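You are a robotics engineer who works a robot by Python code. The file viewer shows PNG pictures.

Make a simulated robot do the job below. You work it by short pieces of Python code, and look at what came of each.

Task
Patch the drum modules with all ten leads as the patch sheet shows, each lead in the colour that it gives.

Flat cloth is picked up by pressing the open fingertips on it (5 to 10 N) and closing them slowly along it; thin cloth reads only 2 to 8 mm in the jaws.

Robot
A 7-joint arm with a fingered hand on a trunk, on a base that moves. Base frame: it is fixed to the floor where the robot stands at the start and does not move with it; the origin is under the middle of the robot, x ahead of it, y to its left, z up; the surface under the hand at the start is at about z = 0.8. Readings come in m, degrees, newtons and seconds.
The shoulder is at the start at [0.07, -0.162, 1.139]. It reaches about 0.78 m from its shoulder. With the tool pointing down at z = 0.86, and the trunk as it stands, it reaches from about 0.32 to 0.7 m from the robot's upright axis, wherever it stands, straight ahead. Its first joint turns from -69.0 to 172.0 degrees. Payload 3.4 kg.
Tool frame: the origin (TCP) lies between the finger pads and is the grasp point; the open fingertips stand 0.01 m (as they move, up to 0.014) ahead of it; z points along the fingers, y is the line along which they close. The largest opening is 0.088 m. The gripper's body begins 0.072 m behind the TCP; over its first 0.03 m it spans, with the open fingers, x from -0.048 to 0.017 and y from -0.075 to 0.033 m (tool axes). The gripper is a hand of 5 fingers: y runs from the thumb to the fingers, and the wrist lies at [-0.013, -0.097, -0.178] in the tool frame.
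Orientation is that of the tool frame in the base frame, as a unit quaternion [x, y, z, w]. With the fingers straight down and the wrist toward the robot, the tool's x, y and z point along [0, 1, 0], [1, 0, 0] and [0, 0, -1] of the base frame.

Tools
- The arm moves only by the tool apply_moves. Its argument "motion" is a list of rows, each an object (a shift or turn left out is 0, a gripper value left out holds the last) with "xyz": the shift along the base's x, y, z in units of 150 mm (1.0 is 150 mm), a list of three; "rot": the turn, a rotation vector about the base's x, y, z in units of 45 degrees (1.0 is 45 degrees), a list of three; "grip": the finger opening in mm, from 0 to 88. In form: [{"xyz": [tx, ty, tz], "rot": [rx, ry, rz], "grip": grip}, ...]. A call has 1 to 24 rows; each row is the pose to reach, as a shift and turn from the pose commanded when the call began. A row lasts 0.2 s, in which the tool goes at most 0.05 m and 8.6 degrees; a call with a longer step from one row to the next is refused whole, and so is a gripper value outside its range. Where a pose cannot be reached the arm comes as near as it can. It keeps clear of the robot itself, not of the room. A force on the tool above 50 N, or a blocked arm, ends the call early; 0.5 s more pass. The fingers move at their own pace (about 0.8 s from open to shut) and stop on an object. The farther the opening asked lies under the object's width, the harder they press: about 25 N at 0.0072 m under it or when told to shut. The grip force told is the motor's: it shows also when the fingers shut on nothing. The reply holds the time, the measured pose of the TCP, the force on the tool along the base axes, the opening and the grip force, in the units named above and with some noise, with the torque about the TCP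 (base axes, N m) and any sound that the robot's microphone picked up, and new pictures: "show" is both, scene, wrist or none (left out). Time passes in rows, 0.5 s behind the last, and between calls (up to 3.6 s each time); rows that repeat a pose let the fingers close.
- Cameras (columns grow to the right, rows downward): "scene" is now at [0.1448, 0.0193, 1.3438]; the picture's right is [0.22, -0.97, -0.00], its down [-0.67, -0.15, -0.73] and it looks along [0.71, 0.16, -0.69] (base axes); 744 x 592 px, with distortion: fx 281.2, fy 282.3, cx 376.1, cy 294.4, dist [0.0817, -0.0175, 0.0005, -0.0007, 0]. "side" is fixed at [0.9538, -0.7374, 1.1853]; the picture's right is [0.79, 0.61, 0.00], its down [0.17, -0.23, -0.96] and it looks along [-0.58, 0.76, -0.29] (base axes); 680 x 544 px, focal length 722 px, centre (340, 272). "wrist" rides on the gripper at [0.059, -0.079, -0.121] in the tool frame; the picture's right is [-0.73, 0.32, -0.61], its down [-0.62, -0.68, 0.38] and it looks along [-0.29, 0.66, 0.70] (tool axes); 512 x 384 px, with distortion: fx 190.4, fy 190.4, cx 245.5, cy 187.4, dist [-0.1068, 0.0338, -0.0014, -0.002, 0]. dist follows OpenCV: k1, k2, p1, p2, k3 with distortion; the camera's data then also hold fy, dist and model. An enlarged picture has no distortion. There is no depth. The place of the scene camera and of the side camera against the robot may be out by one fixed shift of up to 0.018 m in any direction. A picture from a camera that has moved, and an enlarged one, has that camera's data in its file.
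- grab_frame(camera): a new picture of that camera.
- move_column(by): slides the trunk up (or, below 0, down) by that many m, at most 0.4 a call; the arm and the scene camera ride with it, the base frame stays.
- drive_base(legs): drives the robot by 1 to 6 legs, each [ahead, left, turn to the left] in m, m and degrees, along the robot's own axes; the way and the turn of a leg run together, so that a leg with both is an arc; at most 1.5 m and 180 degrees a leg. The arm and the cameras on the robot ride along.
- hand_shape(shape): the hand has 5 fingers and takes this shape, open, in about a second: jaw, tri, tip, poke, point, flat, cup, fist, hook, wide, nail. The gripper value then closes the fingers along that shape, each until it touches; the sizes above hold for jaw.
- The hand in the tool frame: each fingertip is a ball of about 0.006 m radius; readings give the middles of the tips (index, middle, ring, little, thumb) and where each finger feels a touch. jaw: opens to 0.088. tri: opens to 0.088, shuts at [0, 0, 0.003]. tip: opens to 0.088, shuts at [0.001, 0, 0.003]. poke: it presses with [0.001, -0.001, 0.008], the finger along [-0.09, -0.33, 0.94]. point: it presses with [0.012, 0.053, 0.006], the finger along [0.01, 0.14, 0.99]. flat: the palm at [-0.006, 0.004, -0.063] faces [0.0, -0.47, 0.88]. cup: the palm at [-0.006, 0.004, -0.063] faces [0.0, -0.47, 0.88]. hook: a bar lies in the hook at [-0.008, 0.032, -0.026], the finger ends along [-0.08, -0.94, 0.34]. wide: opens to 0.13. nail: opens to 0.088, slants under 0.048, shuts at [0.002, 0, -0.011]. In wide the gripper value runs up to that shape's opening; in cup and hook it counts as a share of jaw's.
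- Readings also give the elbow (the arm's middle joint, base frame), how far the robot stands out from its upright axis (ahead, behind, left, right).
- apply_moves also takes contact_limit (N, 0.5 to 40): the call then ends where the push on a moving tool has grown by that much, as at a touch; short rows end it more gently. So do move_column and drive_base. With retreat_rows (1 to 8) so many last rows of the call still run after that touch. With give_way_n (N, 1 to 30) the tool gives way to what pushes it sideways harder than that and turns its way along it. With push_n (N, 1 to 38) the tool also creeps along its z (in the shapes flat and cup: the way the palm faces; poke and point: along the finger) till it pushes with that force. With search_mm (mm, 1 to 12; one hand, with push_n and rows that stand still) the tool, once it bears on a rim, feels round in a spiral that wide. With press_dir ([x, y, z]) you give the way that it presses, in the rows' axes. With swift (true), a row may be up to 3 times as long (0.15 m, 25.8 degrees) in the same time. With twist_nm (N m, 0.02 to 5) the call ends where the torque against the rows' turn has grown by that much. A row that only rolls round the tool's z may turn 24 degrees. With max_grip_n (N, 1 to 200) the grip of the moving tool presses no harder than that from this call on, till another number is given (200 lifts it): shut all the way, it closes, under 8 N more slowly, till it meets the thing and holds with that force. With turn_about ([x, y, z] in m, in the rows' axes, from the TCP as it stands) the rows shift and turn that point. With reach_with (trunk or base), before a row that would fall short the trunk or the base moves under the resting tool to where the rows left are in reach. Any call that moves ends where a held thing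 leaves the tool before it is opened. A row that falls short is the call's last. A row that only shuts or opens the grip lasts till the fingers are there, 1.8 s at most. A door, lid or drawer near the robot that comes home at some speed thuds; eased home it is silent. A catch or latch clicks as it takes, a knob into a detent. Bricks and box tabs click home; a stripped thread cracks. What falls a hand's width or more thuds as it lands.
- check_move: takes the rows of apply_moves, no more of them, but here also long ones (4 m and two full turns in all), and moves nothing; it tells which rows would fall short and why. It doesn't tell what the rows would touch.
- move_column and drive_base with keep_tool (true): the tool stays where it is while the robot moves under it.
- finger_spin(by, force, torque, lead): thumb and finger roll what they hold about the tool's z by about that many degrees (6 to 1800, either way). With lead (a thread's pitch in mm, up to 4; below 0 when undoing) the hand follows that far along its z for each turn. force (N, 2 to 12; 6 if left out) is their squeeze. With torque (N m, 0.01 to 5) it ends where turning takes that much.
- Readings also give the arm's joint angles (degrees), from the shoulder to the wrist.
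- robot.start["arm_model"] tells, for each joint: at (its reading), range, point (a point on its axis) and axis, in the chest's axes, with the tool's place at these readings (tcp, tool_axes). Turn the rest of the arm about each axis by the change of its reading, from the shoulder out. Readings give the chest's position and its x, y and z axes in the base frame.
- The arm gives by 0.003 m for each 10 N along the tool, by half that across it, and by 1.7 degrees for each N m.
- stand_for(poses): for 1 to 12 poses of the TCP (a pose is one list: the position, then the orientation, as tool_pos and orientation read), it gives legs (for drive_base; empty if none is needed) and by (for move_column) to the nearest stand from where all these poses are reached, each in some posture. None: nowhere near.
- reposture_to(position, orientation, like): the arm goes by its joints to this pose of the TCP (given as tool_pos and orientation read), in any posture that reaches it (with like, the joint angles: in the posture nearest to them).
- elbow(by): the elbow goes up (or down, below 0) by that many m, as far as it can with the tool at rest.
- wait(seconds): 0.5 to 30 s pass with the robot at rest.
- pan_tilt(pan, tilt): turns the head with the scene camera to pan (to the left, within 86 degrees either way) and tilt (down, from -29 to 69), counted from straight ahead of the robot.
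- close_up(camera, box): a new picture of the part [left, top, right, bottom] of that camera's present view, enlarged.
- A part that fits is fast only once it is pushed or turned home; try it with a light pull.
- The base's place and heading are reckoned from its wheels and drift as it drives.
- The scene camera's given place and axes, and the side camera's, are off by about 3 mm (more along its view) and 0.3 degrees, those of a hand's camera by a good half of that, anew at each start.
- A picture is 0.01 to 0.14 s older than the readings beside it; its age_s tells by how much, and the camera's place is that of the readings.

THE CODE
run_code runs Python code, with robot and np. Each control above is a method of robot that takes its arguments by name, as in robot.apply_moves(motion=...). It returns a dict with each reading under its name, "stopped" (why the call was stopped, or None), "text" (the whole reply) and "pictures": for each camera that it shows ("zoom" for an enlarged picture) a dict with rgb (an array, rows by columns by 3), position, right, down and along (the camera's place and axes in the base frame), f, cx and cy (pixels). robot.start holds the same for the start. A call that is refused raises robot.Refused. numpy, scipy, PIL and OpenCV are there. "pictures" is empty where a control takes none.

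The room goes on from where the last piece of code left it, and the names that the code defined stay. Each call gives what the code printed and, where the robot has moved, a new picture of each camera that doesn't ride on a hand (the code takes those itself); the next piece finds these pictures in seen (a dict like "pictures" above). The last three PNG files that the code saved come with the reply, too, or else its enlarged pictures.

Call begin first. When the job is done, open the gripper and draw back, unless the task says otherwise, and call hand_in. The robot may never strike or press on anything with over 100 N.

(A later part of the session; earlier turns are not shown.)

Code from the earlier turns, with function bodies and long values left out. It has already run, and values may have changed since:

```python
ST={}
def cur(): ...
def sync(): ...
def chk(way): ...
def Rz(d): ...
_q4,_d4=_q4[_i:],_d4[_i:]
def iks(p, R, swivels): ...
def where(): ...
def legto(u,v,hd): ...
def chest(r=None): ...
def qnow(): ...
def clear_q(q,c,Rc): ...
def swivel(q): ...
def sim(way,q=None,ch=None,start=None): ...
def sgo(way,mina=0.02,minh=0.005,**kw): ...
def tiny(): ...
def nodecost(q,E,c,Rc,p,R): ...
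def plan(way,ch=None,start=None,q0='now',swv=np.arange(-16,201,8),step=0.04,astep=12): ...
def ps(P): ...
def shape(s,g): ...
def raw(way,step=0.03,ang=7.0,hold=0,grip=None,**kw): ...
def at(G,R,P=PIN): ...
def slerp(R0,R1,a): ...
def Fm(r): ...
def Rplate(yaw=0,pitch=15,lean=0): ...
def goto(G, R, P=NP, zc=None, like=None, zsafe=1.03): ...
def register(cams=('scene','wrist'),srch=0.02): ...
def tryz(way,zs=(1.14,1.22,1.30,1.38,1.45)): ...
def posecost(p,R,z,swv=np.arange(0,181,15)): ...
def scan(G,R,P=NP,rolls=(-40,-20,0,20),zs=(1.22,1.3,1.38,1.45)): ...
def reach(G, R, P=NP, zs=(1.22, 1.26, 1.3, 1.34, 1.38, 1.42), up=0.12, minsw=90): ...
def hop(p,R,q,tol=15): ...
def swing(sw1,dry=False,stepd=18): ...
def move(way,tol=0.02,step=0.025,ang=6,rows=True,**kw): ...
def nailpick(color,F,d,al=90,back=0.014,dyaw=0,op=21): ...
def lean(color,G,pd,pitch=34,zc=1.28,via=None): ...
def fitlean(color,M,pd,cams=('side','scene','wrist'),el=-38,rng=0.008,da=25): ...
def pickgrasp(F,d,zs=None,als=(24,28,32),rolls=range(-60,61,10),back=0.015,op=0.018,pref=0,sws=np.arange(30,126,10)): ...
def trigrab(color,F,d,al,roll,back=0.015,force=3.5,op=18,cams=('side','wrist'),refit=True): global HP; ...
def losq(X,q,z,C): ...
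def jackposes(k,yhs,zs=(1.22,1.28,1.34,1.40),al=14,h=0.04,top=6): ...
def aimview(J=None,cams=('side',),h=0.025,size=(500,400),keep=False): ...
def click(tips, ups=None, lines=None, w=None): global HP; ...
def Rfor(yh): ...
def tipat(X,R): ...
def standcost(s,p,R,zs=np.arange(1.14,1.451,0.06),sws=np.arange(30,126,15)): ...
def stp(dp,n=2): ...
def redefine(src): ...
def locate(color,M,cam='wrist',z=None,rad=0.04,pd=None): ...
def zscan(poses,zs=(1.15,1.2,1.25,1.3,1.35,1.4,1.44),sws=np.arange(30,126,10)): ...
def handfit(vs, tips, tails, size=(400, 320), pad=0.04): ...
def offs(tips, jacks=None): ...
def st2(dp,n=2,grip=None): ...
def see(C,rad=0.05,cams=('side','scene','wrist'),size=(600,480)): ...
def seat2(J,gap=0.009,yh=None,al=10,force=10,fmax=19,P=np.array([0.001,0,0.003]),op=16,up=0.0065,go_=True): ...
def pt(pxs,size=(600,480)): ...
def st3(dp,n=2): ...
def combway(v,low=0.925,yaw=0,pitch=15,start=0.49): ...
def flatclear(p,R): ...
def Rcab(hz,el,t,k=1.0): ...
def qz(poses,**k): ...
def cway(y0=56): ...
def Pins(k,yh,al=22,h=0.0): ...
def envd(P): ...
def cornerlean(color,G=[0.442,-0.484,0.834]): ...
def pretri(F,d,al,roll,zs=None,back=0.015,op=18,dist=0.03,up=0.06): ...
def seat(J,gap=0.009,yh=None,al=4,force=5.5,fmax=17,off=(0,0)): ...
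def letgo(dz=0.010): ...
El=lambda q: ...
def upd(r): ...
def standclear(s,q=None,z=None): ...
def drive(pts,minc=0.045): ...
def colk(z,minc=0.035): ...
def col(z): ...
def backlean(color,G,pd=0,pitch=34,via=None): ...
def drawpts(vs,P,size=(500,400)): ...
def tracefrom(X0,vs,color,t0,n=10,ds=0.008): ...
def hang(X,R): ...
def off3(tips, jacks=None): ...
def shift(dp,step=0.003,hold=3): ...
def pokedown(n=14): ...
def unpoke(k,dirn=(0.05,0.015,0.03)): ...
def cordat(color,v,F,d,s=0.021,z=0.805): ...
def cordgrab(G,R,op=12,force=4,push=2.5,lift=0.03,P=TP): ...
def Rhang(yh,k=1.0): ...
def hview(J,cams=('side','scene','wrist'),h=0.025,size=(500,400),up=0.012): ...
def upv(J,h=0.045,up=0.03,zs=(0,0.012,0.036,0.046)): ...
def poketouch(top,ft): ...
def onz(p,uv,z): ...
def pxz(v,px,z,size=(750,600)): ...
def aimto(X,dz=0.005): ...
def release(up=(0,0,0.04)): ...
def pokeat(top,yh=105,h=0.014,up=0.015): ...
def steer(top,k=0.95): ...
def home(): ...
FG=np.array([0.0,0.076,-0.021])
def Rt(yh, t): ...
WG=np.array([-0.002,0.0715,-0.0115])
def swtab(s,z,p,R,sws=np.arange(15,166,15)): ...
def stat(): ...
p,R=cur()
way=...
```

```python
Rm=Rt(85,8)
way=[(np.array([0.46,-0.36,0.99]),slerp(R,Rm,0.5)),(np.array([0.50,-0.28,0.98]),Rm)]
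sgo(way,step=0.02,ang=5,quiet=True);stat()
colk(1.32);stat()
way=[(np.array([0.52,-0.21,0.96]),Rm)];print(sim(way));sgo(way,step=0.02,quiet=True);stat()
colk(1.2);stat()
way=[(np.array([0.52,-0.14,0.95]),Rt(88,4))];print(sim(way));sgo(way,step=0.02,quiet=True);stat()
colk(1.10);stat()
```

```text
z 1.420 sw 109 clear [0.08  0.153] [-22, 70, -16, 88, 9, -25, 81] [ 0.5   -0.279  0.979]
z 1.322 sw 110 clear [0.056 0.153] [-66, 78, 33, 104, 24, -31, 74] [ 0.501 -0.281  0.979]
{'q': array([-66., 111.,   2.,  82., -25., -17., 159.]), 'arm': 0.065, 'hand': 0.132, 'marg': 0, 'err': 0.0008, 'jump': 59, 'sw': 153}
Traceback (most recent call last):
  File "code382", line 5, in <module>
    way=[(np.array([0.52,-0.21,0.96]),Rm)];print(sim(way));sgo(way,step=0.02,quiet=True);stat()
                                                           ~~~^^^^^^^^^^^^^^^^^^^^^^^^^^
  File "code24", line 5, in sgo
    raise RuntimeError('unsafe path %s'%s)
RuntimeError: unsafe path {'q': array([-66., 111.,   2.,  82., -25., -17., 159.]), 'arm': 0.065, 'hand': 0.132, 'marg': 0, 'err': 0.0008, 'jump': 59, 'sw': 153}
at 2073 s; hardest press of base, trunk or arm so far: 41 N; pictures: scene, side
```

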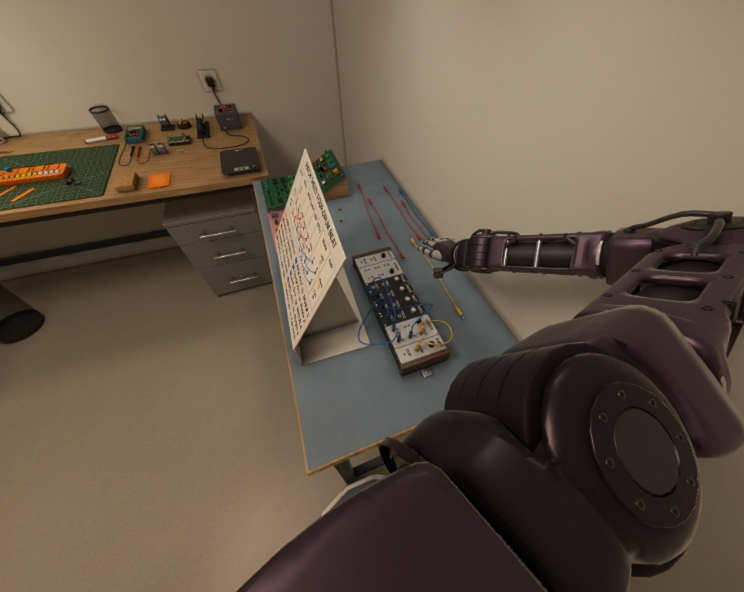

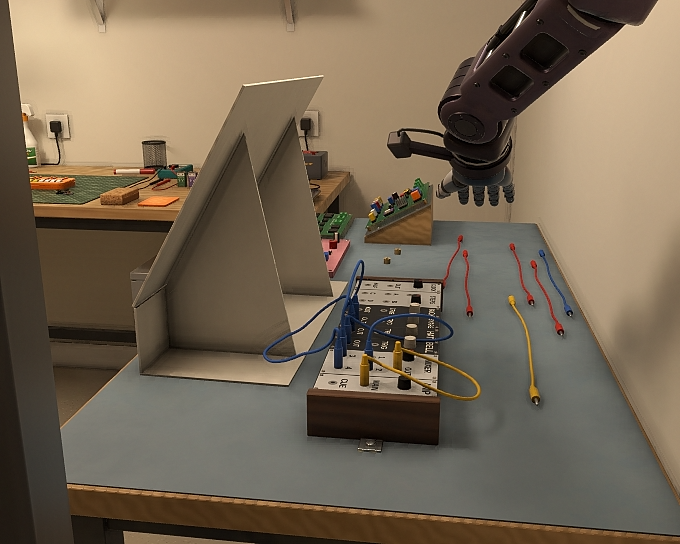

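```python
def listq(s,z,p,R,sws):
    c=np.array([s[0],s[1],z]);Rc=Rz(s[2])
    for sw,q,E in iks(Rc.T@(p-c),Rc.T@R,sws):
        n=nodecost(q,E,c,Rc,p,R);print('  sw',sw,np.degrees(q).round().astype(int).tolist(),'arm %.3f self %.3f marg %d'%(n[1],n[3],n[4]))
s=(0.30,-0.79,145)
for nm,X,yh in [('r4',(0.478,0.088),92),('r4e',(0.54,-0.04),95),('r2e',(0.62,-0.1),82),('r3e',(0.54,-0.18),95)]:
    print(nm);listq(s,1.08,*at([*X,0.813],Rt(yh,3),FG),[60,150,165])
```

```text
r4
  sw 60 [13, 70, 12, 31, 62, -47, -6] arm 0.072 self 0.195 marg 19
r4e
  sw 60 [-42, 49, 67, 78, 57, -58, 2] arm 0.072 self 0.144 marg 22
  sw 60 [138, 131, -113, 78, 57, -58, 2] arm 0.072 self 0.144 marg 15
  sw 150 [37, 111, -99, 78, -162, -3, -69] arm 0.094 self 0.185 marg 2
  sw 150 [37, 111, -99, 78, 19, 3, 111] arm 0.094 self 0.185 marg 36
  sw 165 [12, 110, -87, 78, -98, -12, -122] arm 0.098 self 0.195 marg 36
  sw 165 [12, 110, -87, 78, 82, 12, 58] arm 0.098 self 0.195 marg 36
r2e
  sw 60 [-49, 38, 75, 88, 51, -61, 12] arm 0.051 self 0.115 marg 16
  sw 60 [-49, 38, 75, 88, -129, 61, -168] arm 0.051 self 0.115 marg 3
  sw 60 [131, 142, -105, 88, 51, -61, 12] arm 0.051 self 0.115 marg 5
  sw 60 [131, 142, -105, 88, -129, 61, -168] arm 0.051 self 0.115 marg 3
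  sw 150 [49, 120, -112, 88, 6, -6, 126] arm 0.056 self 0.164 marg 26
  sw 165 [30, 117, -107, 88, -56, -11, -161] arm 0.060 self 0.176 marg 10
  sw 165 [30, 117, -107, 88, 124, 11, 19] arm 0.060 self 0.176 marg 30
r3e
  sw 60 [-51, 24, 76, 112, 54, -66, 6] arm 0.053 self 0.076 marg 14
  sw 150 [49, 129, -115, 112, -26, -15, 143] arm 0.048 self 0.144 marg 17
  sw 150 [49, 129, -115, 112, 154, 15, -37] arm 0.048 self 0.144 marg 9
  sw 165 [31, 125, -110, 112, 131, 24, -5] arm 0.083 self 0.160 marg 22
at 2073 s; hardest press of base, trunk or arm so far: 41 N; pictures: none, as the robot has not moved
```

```python
swing(70,stepd=10);stat()
way=[(np.array([0.52,-0.20,0.95]),Rm)];print(sim(way));move(way);stat()
colk(1.22);stat()
way=[(np.array([0.52,-0.12,0.93]),Rt(88,4))];print(sim(way));move(way);stat()
```

```text
t=2077 tcp [ 0.5006 -0.2796  0.9808] F [ 0.3  0.3 -0.1] w 0.0000 g 0.1 elb [ 0.553 -0.659  1.159] q [-32, 52, 29, 104, 37, -49, 30] 
z 1.323 sw 71 clear [0.093 0.154] [-32, 52, 29, 104, 37, -49, 30] [ 0.501 -0.28   0.981]
{'q': array([ -7.,  58.,   6.,  77.,  45., -39.,  20.]), 'arm': 0.096, 'hand': 0.132, 'marg': 35, 'err': 0.0, 'jump': 10, 'sw': 72}
t=2079 tcp [ 0.5197 -0.1992  0.949 ] F [-1.   0.5 -0.7] w 0.0000 g 0.0 elb [ 0.53  -0.579  1.157] q [-6, 57, 8, 78, 44, -40, 20] 
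z 1.323 sw 70 clear [0.115 0.134] [-6, 57, 7, 78, 44, -40, 20] [ 0.52  -0.199  0.949]
z 1.222 sw 71 clear [0.088 0.134] [-14, 66, 20, 90, 50, -52, 24] [ 0.52  -0.199  0.949]
{'q': array([ 31.,  60., -11.,  56.,  56., -53.,  -0.]), 'arm': 0.098, 'hand': 0.126, 'marg': 28, 'err': 0.0, 'jump': 16, 'sw': 58}
t=2083 tcp [ 0.5207 -0.12    0.9275] F [-0.1 -0.1  0.1] w 0.0000 g 0.0 elb [ 0.494 -0.49   1.099] q [30, 60, -10, 56, 55, -53, 0] 
z 1.222 sw 58 clear [0.124 0.125] [30, 60, -10, 56, 55, -53, 0] [ 0.521 -0.12   0.927]
at 2083 s; hardest press of base, trunk or arm so far: 41 N; pictures: scene, side
```

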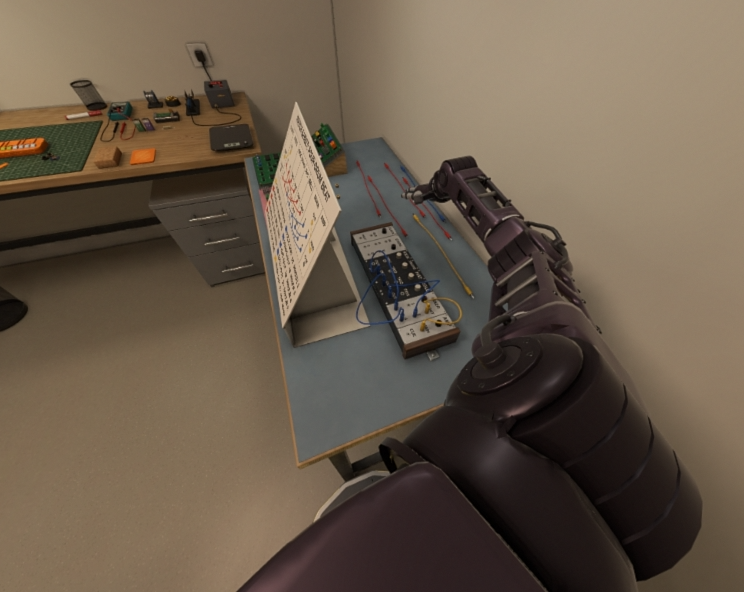

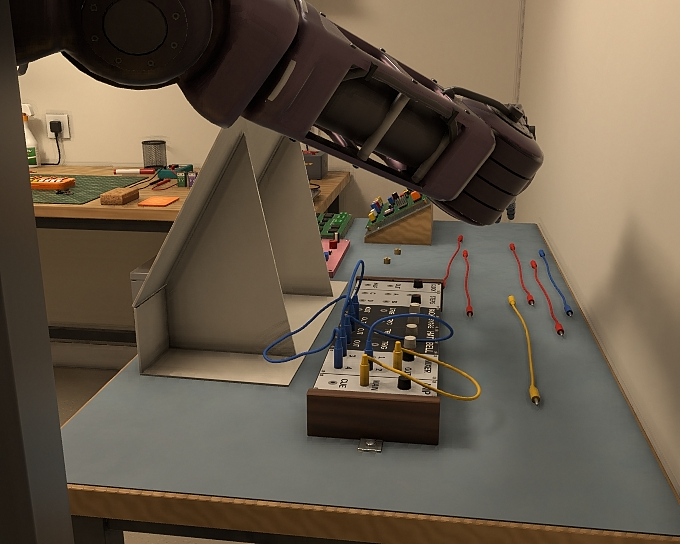

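```python
def drivek(u,v,hd,n=4,minc=0.035):
    w0=where();cmd=ST['cmd']
    for i in range(1,n+1):
        s=w0+(np.array([u,v,hd])-w0)*i/n;p,R=cur();c=np.array([s[0],s[1],chest()[0][2]]);Rc=Rz(s[2]);sw=swivel(qnow());cl=[]
        for t in (sw-8,sw,sw+8):
            S=iks(Rc.T@(p-c),Rc.T@R,[t])
            if S: cl.append(clear_q(min(S,key=lambda t:abs(t[1]-qnow()).max())[1],c,Rc)[0])
        assert cl and min(cl)>minc,('too close',cl,sw,s)
        l=legto(*s);a=np.radians(l[2])/2;k=(a/np.sin(a) if abs(a)>1e-4 else 1);leg=[k*(l[0]*np.cos(a)+l[1]*np.sin(a)),k*(-l[0]*np.sin(a)+l[1]*np.cos(a)),l[2]]
        r=upd(robot.drive_base(legs=[[float(x) for x in leg]],keep_tool=True));sync()
        print(where().round(3),end=' ');stat()
        if r['stopped'] or np.linalg.norm(cur()[0]-cmd[0])>0.015: print(r['text']);raise RuntimeError('drive stopped')
print([l for l in ST['r']['text'].split('\n') if 'stands out' in l or 'ahead' in l])
drivek(0.30,-0.792,145);tiny()
```

```text
['stands out: [0.596, 0.261, 0.261, 0.664]']
[  0.203  -0.806 120.266] z 1.222 sw 74 clear [0.105 0.126] [1, 70, 5, 68, 60, -48, 13] [ 0.52  -0.12   0.927]
[  0.234  -0.8   128.666] z 1.222 sw 74 clear [0.085 0.125] [-28, 66, 35, 76, 56, -49, 19] [ 0.518 -0.12   0.927]
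[  0.261  -0.797 137.066] z 1.221 sw 68 clear [0.079 0.124] [-39, 56, 52, 82, 52, -54, 19] [ 0.517 -0.12   0.928]
[  0.3    -0.79  145.165] z 1.222 sw 65 clear [0.068 0.123] [-44, 48, 62, 88, 48, -58, 22] [ 0.513 -0.119  0.93 ]
at 2090 s; hardest press of base, trunk or arm so far: 41 N; pictures: scene, side, t.png
```

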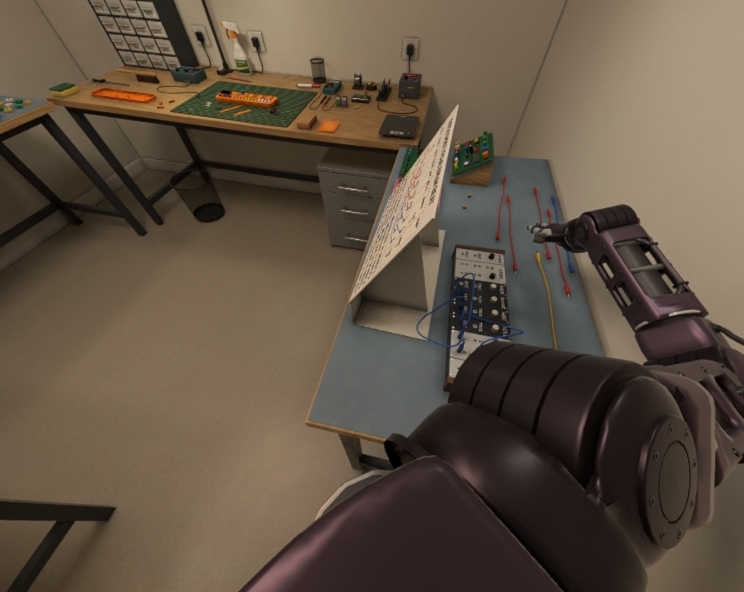

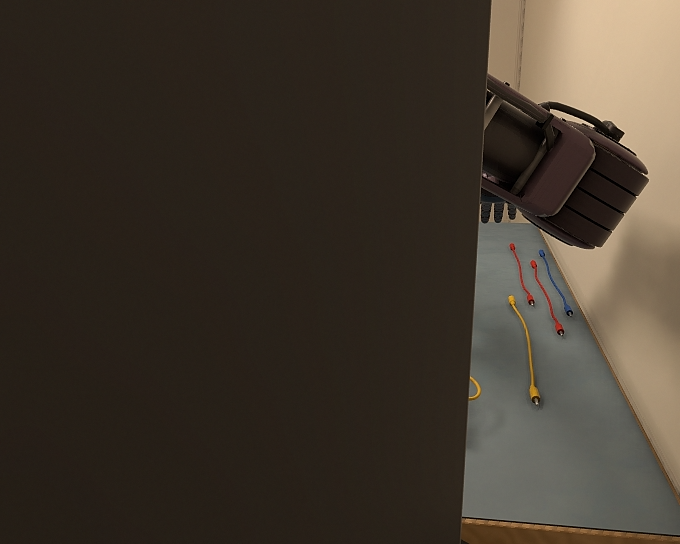

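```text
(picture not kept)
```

```python
upd(robot.pan_tilt(pan=-68,tilt=42));sync()
register();print(where())
PL={}
for nm,M in [('r3',(0.52,-0.042,0.807)),('r4',(0.478,0.087,0.807)),('r2',(0.618,0.03,0.807)),('r1',(0.646,-0.10,0.807))]:
    try: F,d,e,v=locate('r',M,'scene',pd=-90,rad=0.02);PL[nm]=(F,d);print(nm,'taper end',F-0.034*d)
    except Exception as ex: print(nm,ex)
see([0.55,0.0,0.81],0.16,cams=('scene','wrist'),size=(750,600))
```

```text
drift du,dv mm [ 6.5  -6.14] deg -0.79 n 21 med res 0.04
scene 21 drift du,dv mm [ 0.04 -0.02] deg -0.01 n 21 med res 0.04
wrist 9 drift du,dv mm [1.45 4.36] deg -0.09 n 9 med res 0.05
drift du,dv mm [0.12 0.18] deg -0.10 n 30 med res 0.25
[  0.2981  -0.7942 144.2714]
plug mid [ 0.5207 -0.041   0.807 ] ang -90.7 err 0.45
r3 taper end [ 0.521 -0.019  0.807]
plug mid [0.4789 0.088  0.807 ] ang -97.6 err 0.51
r4 taper end [0.4818 0.1098 0.807 ]
plug mid [0.6184 0.0287 0.807 ] ang -86.5 err 0.08
r2 taper end [0.617  0.0506 0.807 ]
plug mid [ 0.6461 -0.1005  0.807 ] ang -90.4 err 0.33
r1 taper end [ 0.6463 -0.0785  0.807 ]
at 2092 s; hardest press of base, trunk or arm so far: 41 N; pictures: scene, side, a.png
```

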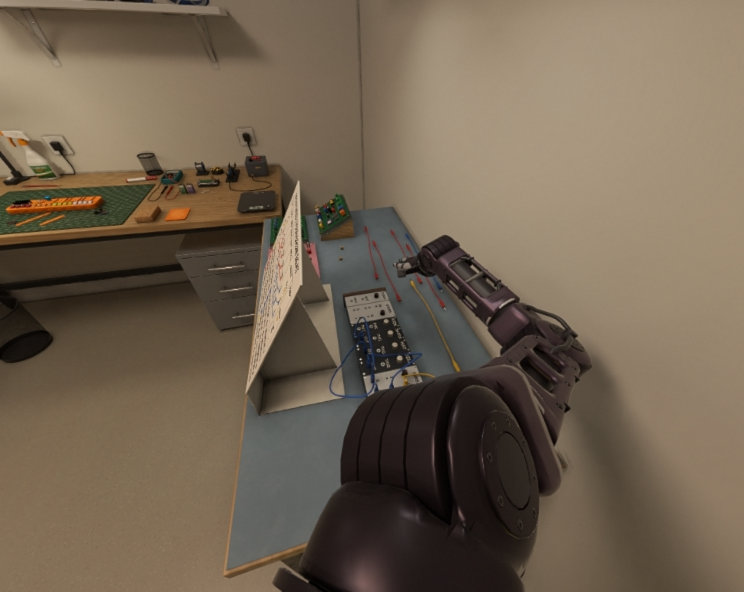

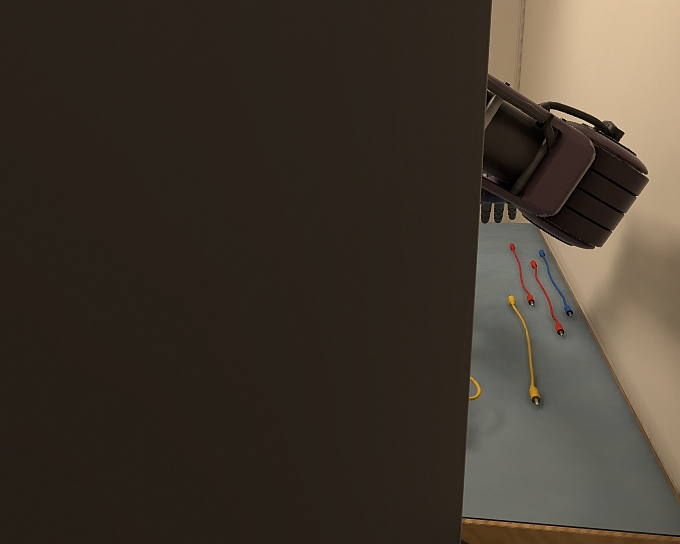

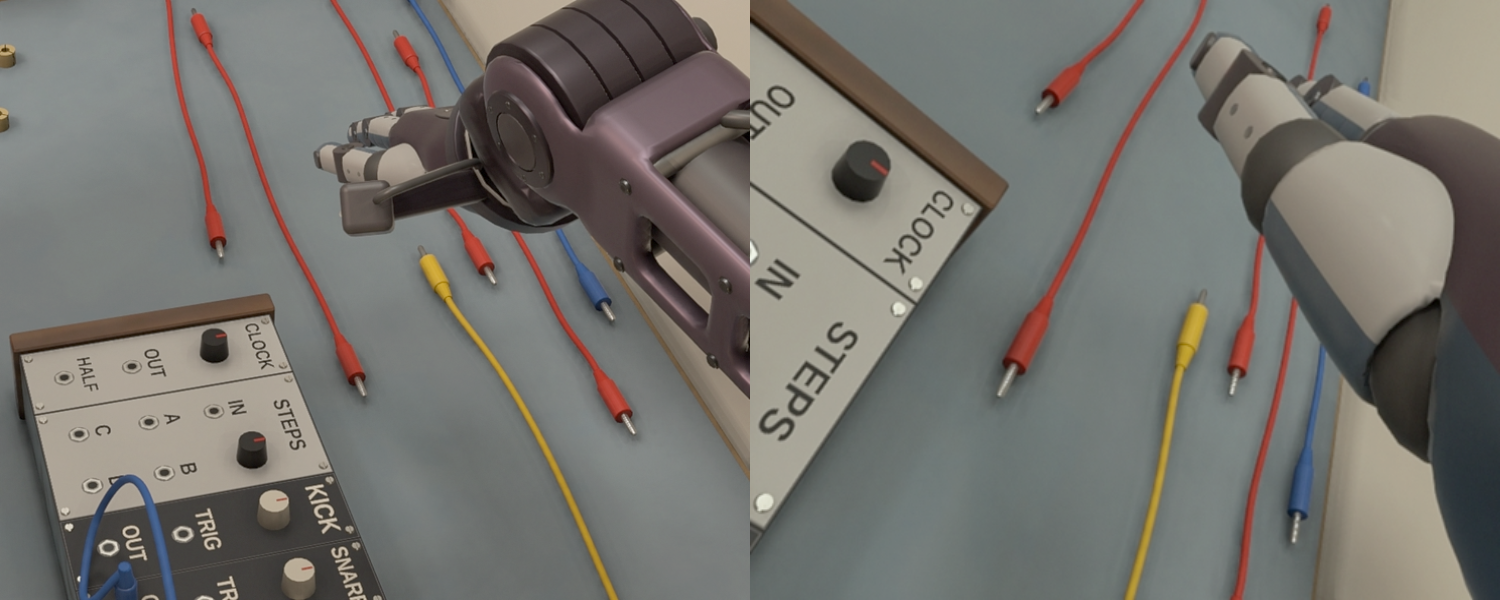

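```python
move([(np.array([0.53,-0.075,0.90]),Rt(90,0))]);colk(1.16);stat()
shape('wide',130)
def forkway(pts,z=0.8115,pitch=-2,P=WG): return [at([x,y,z],Rt(yh,pitch),P) for x,y,yh in pts]
pts=[(0.521,-0.007,92),(0.545,-0.08,100),(0.56,-0.14,95),(0.562,-0.19,90)]
way=forkway(pts[:1],0.84)+forkway(pts)
for i in range(1,len(way)+1): print(sim(way[:i]))
print(chk(way)[:200])
```

```text
t=2093 tcp [ 0.5277 -0.0746  0.8991] F [-0.5  0.5 -0.5] w 0.0000 g 0.0 elb [ 0.548 -0.437  1.099] q [-34, 60, 49, 62, 58, -51, 9] 
z 1.162 sw 65 clear [0.086 0.102] [-40, 62, 60, 69, 58, -60, 11] [ 0.529 -0.076  0.9  ]
{'q': array([-33.,  61.,  45.,  61.,  61., -51.,   7.]), 'arm': 0.089, 'hand': 0.04, 'marg': 24, 'err': 0.0, 'jump': 5, 'sw': 71}
{'q': array([-28.,  61.,  39.,  56.,  62., -47.,   5.]), 'arm': 0.089, 'hand': 0.023, 'marg': 24, 'err': 0.0, 'jump': 6, 'sw': 72}
{'q': array([-47.,  49.,  56.,  73.,  67., -49.,  -6.]), 'arm': 0.061, 'hand': 0.023, 'marg': 19, 'err': 0.0, 'jump': 8, 'sw': 74}
{'q': array([-55.,  38.,  61.,  90.,  59., -50.,   6.]), 'arm': 0.041, 'hand': 0.023, 'marg': 11, 'err': 0.0, 'jump': 8, 'sw': 75}
{'q': array([-57.,  29.,  63., 103.,  51., -54.,  16.]), 'arm': 0.038, 'hand': 0.023, 'marg': 9, 'err': 0.0, 'jump': 8, 'sw': 75}
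every row is in reach
fingertips at the last pose, as now bent (base frame): [[0.538, 0.114, 0.807], [0.55, 0.123, 0.806], [0.56, 0.13, 0.81], [0.577, 0.134, 0.828], [0.617, -0.003, 0.813]]
at 2096 s; hardest press of base, trunk or arm so far: 41 N; pictures: scene, side
```

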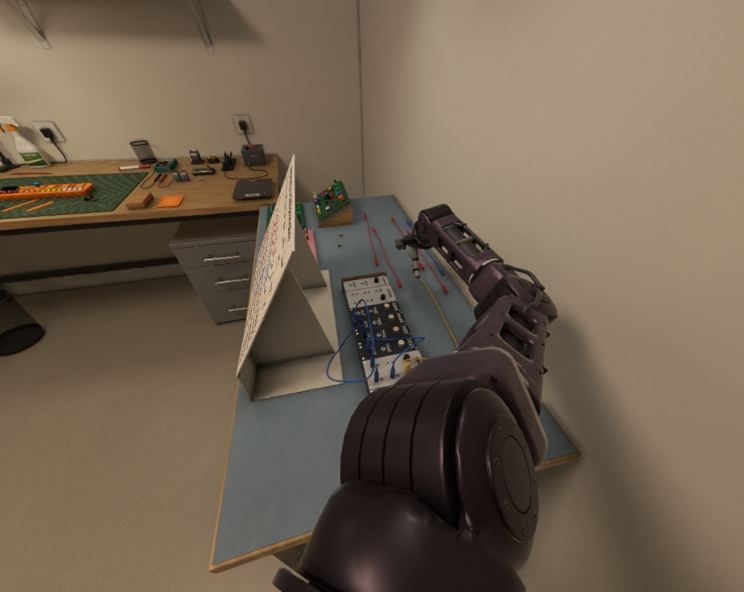

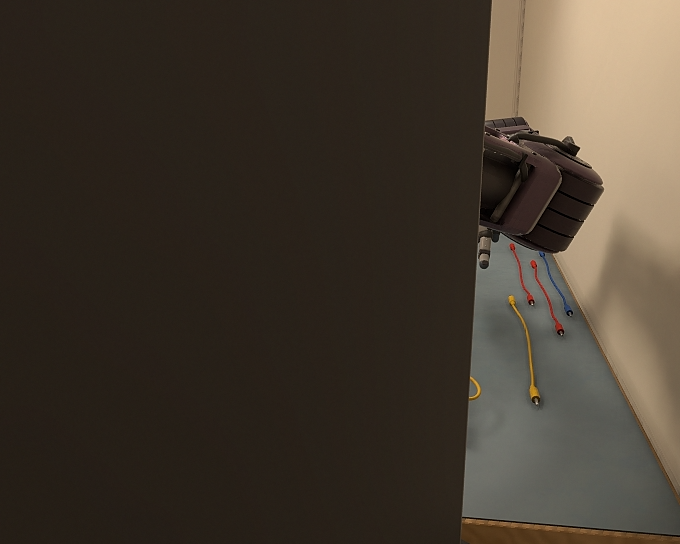

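```python
swing(52,stepd=10)
sgo(forkway(pts[:1],0.84)+forkway(pts[:1],0.822),step=0.012,hold=2);print(np.array(ST['r']['fingertips']).round(4))
see([0.521,-0.02,0.812],0.045,cams=('scene','wrist'),size=(750,600))
```

```text
t=2098 tcp [ 0.5302 -0.0757  0.9011] F [ 0.6 -0.5 -0.8] w 0.1294 g 0.1 elb [ 0.546 -0.434  1.041] q [-31, 60, 61, 68, 52, -65, 7] 
t=2100 tcp [ 0.5211 -0.0782  0.8121] F [-0.5  0.5  0.6] w 0.1294 g 0.0 elb [ 0.525 -0.436  1.015] q [-23, 56, 47, 59, 52, -54, 1] 
[[ 0.0049  0.0699 -0.0119]
 [-0.0089  0.0703 -0.0114]
 [-0.0233  0.0716 -0.016 ]
 [-0.0399  0.0664 -0.0331]
 [ 0.0001 -0.0712 -0.0135]]
at 2100 s; hardest press of base, trunk or arm so far: 41 N; pictures: scene, side, a.png
```

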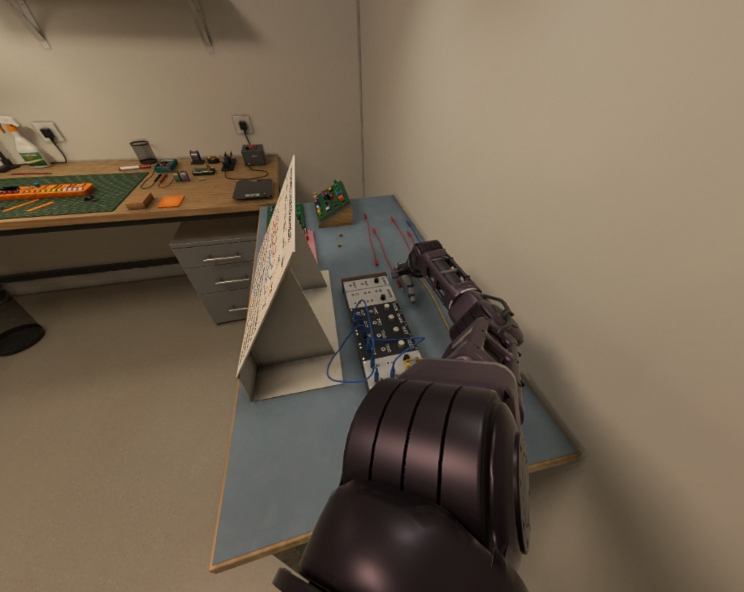

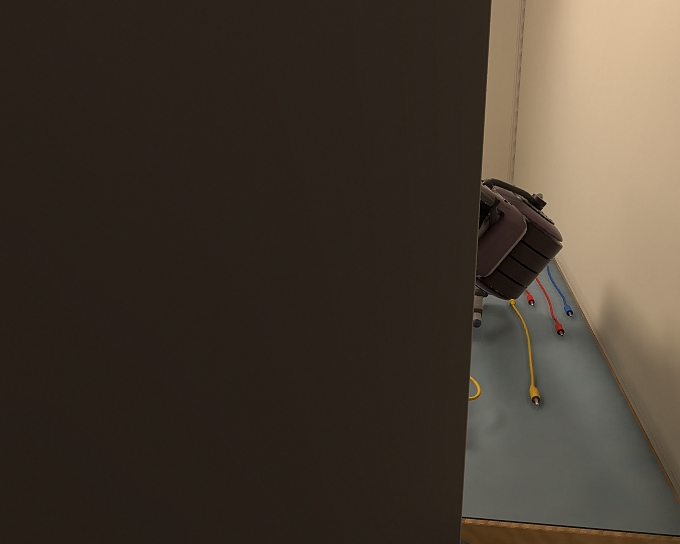

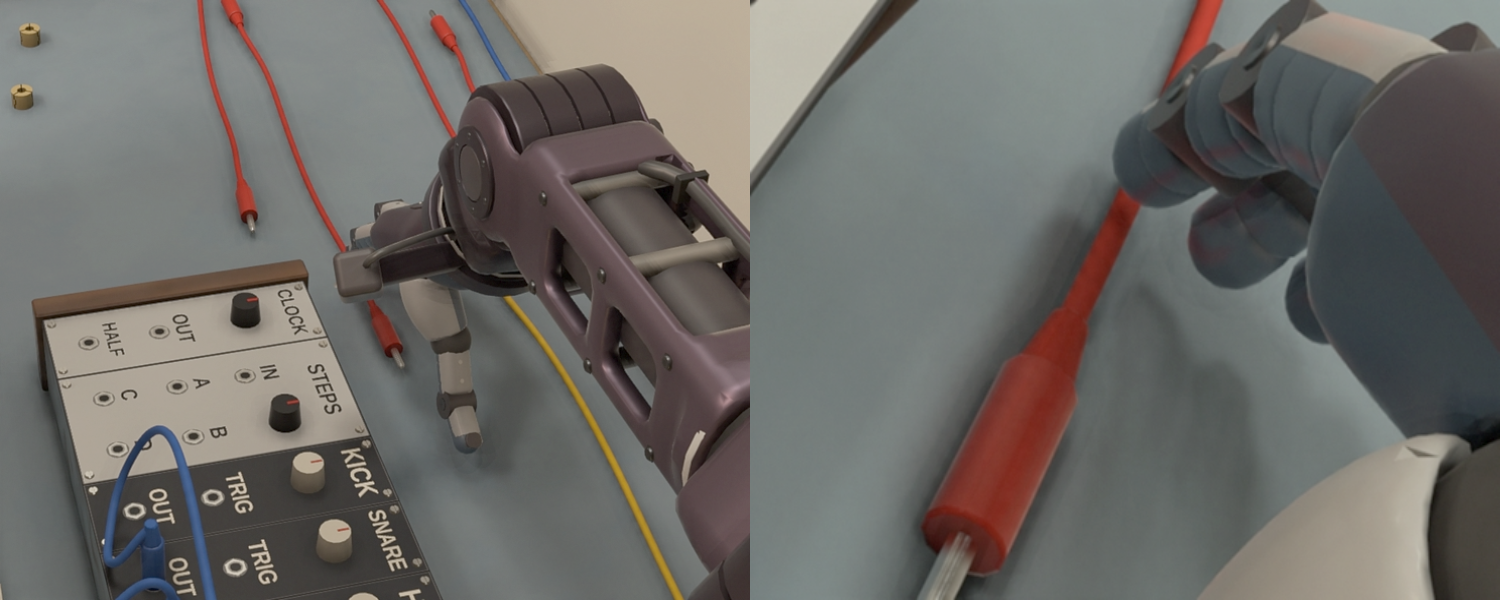

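```python
vw=ST['vs'][1];a_=pxz(vw,(1072-750,318),0.807);b_=pxz(vw,(1125-750,205),0.806);p,R=cur();print(a_,b_,p+R@WG)
def matdown(P,fmax=2.0,n=16):
    for i in range(n):
        p,R=cur();z=(p+R@P)[2];r=shift([0,0,-(0.004 if z>0.8165 else 0.001)],step=0.002,hold=1)
        if Fm(r)[2]>fmax or sum(t is not None for t in (r.get('touch') or []))>=2: break
    p,R=cur();print('down',(p+R@P).round(4),Fm(r).round(1),[t is not None for t in r.get('touch') or []])
g=(a_+b_)/2;p,R=ST['cmd'];shift([g[0]-(p+R@WG)[0],0,0]);matdown(WG)
shift([0.003,-0.04,0],step=0.005,hold=1);print(Fm(ST['r']));p,R=cur();see(p+R@WG+[0,-0.015,0],0.045,cams=('scene','wrist'),size=(750,600))
```

```text
[ 0.5186 -0.0225  0.807 ] [0.5188 0.0001 0.806 ] [ 0.5205 -0.0064  0.8214]
down [ 0.5202 -0.0067  0.811 ] [-0.2 -1.1  2.3] [False, True, False, False, False]
[0.3519 1.31   1.2042]
at 2108 s; hardest press of base, trunk or arm so far: 41 N; pictures: scene, side, a.png
```

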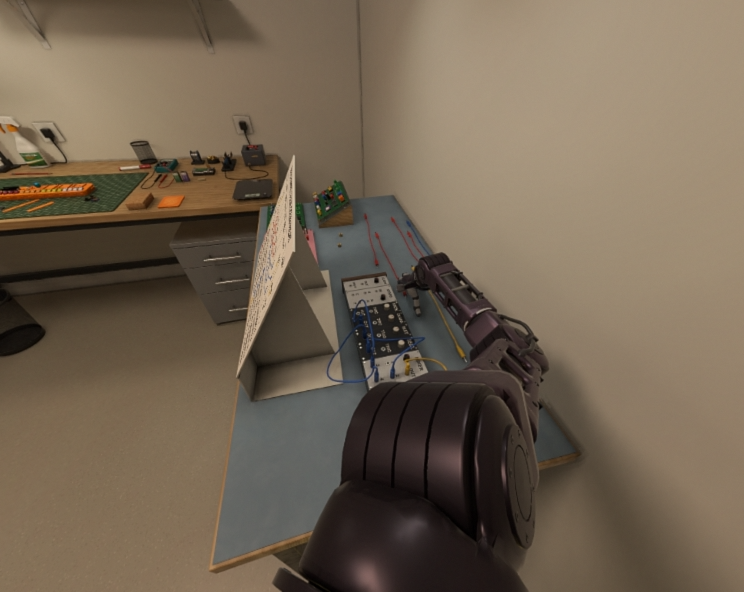

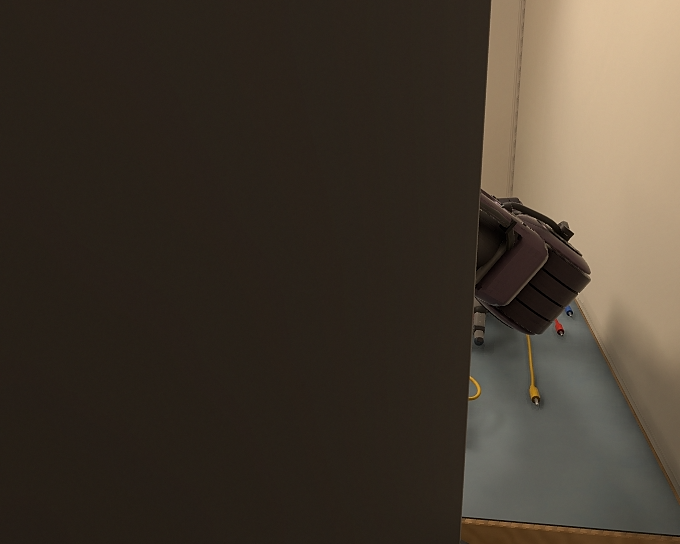

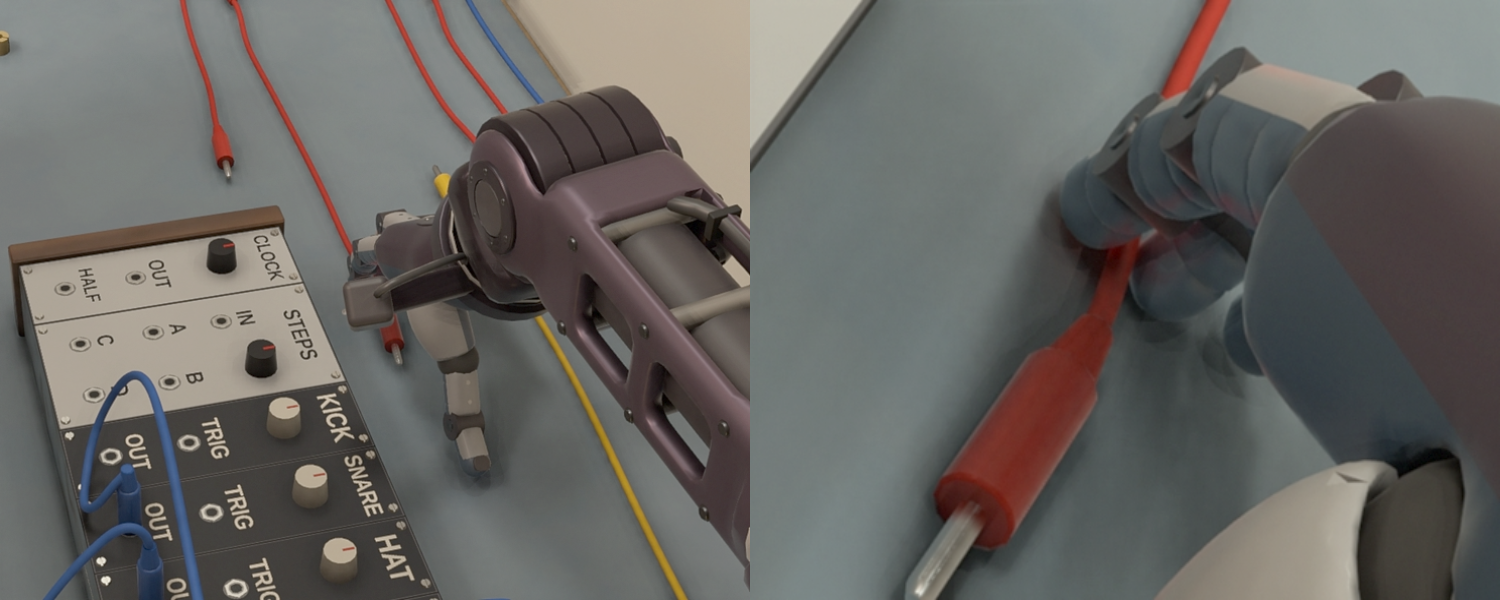

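```python
def slide(pts,P=WG,pitch=-2,seg=0.035,lo=0.8,hi=3.0):
    for x,y,yh in pts:
        while True:
            p,R=ST['cmd'];X=p+R@P;d=np.array([x,y])-X[:2];L=np.linalg.norm(d)
            if L<0.001: break
            a=min(1,seg/L);f=Fm(ST['r'])[2];dz=0.0008 if f>hi else -0.0007 if f<lo else 0
            way=[at([*(X[:2]+a*d),X[2]+dz],slerp(R,Rt(yh,pitch),a),P)];s=sim(way);assert s['arm']>0.03 and s['err']<0.001 and s['hand']>0.008,s
            r=raw(way,step=0.006,hold=1,contact_limit=8);pm,Rm=cur();print((pm+Rm@P).round(3),Fm(r).round(1),r['stopped'] or '',end=' | ')
            if r['stopped']: raise RuntimeError('slide stopped')
    stat()
slide(pts[1:]);p,R=cur();see(p+R@WG+[0,0.05,0],0.13,cams=('scene','wrist'),size=(750,600))
```

```text
[ 0.544 -0.077  0.81 ] [-0.5  0.5  2.2]  | [ 0.546 -0.079  0.811] [-0.2  0.7  1.9]  | [ 0.553 -0.114  0.811] [-0.1 -0.8  3.5]  | [ 0.561 -0.141  0.811] [-0.2 -0.1  1.5]  | [ 0.561 -0.174  0.809] [0.5 1.1 1.5]  | [ 0.562 -0.19   0.81 ] [-0.4 -0.1  1.2]  | z 1.163 sw 62 clear [0.063 0.043] [-48, 24, 67, 102, 48, -61, 8] [ 0.56  -0.261  0.801]
at 2118 s; hardest press of base, trunk or arm so far: 41 N; pictures: scene, side, a.png
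```

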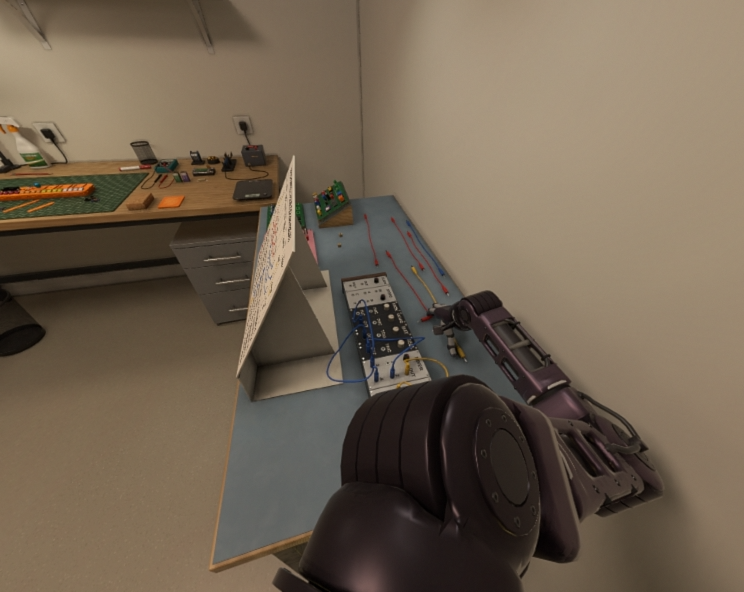

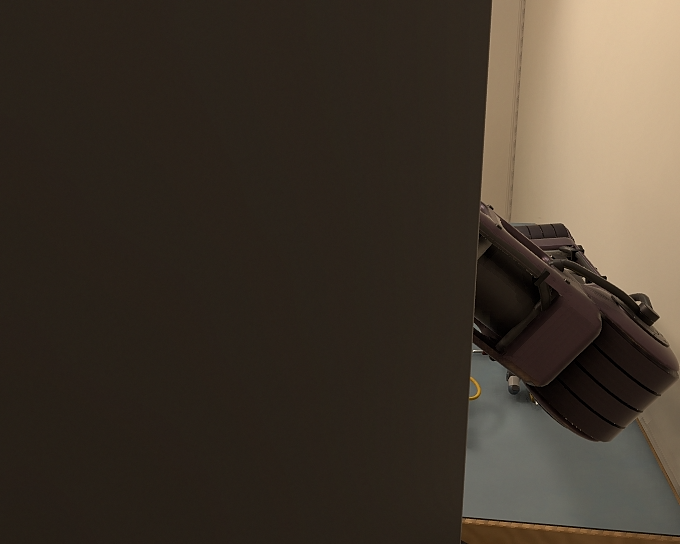

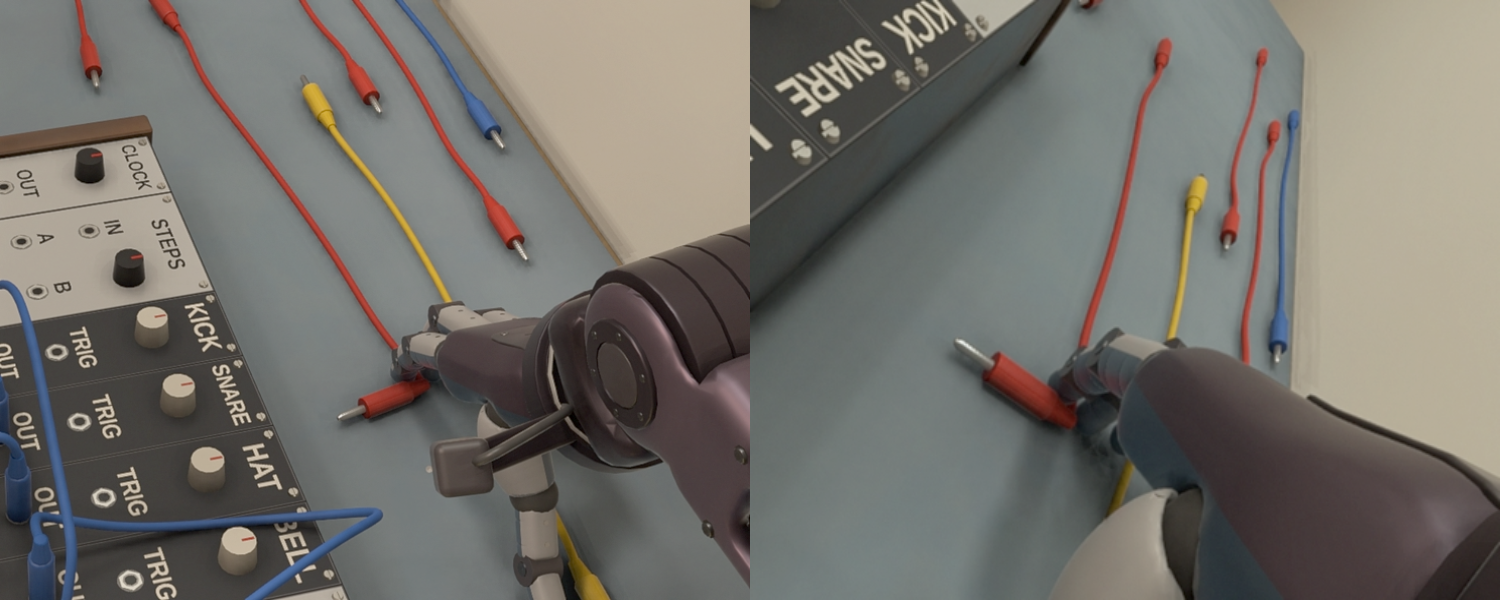

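```python
shift([0,0.004,0.035],step=0.008,hold=1)
pts=[(0.6463,-0.068,76),(0.648,-0.14,78),(0.648,-0.21,80)]
way=forkway([(0.60,-0.12,84)],0.85,-4)+forkway(pts[:1],0.84,-4)+forkway(pts,pitch=-4)
for i in range(1,len(way)+1): print(sim(way[:i]))
print(_d4[:3],np.degrees(_q4[:3]))
```

```text
{'q': array([-46.,  40.,  71.,  87.,  51., -66.,  11.]), 'arm': 0.053, 'hand': 0.06, 'marg': 15, 'err': 0.0, 'jump': 7, 'sw': 60}
{'q': array([-39.,  50.,  67.,  64.,  49., -61.,  10.]), 'arm': 0.033, 'hand': 0.025, 'marg': 15, 'err': 0.0, 'jump': 8, 'sw': 58}
{'q': array([-36.,  50.,  63.,  60.,  49., -56.,   8.]), 'arm': 0.033, 'hand': 0.025, 'marg': 15, 'err': 0.0, 'jump': 8, 'sw': 59}
{'q': array([-46.,  36.,  70.,  81.,  49., -60.,  10.]), 'arm': 0.026, 'hand': 0.021, 'marg': 15, 'err': 0.0, 'jump': 8, 'sw': 61}
{'q': array([-52.,  24.,  73.,  95.,  51., -61.,   8.]), 'arm': 0.021, 'hand': 0.019, 'marg': 14, 'err': 0.0, 'jump': 8, 'sw': 65}
[0.5727 0.5727 0.5727] [14.   14.25 14.5 ]
at 2120 s; hardest press of base, trunk or arm so far: 41 N; pictures: scene, side
```

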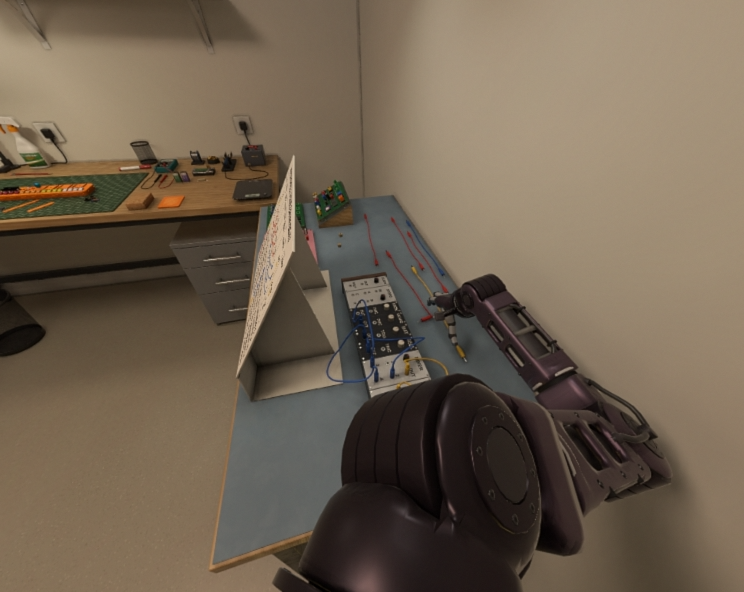

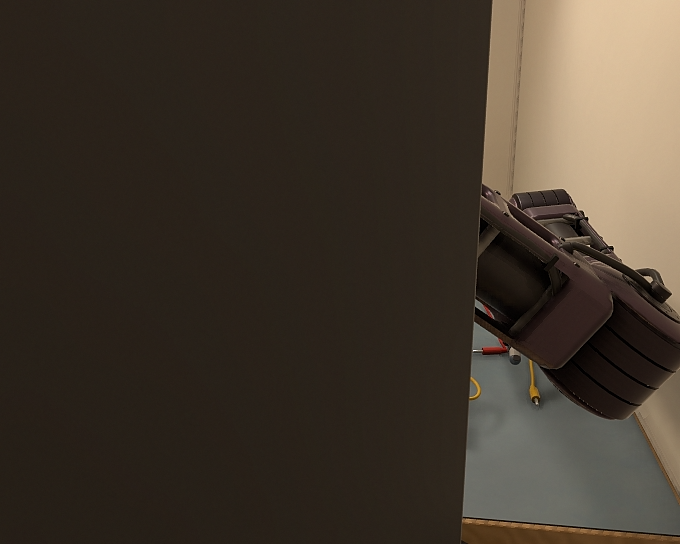

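```python
pts=[(0.6463,-0.066,70),(0.646,-0.14,70),(0.645,-0.21,70)]
way=forkway([(0.60,-0.12,80)],0.85,-4)+forkway(pts[:1],0.84,-4)+forkway(pts[:1],0.822,-4)
print(sim(way+forkway(pts,pitch=-4)))
sgo(way,step=0.012,ang=5,hold=2);stat()
see([0.646,-0.08,0.812],0.045,cams=('scene','wrist'),size=(750,600))
```

```text
{'q': array([-49.,  24.,  71., 100.,  41., -65.,  24.]), 'arm': 0.049, 'hand': 0.031, 'marg': 13, 'err': 0.0, 'jump': 8, 'sw': 62}
t=2123 tcp [ 0.6198 -0.1329  0.8151] F [ 0.7 -0.1  0.3] w 0.1294 g 0.1 elb [ 0.558 -0.477  1.013] q [-35, 50, 63, 64, 43, -60, 18] 
z 1.163 sw 57 clear [0.049 0.031] [-35, 50, 63, 64, 43, -60, 18] [ 0.62  -0.133  0.815]
at 2123 s; hardest press of base, trunk or arm so far: 41 N; pictures: scene, side, a.png
```

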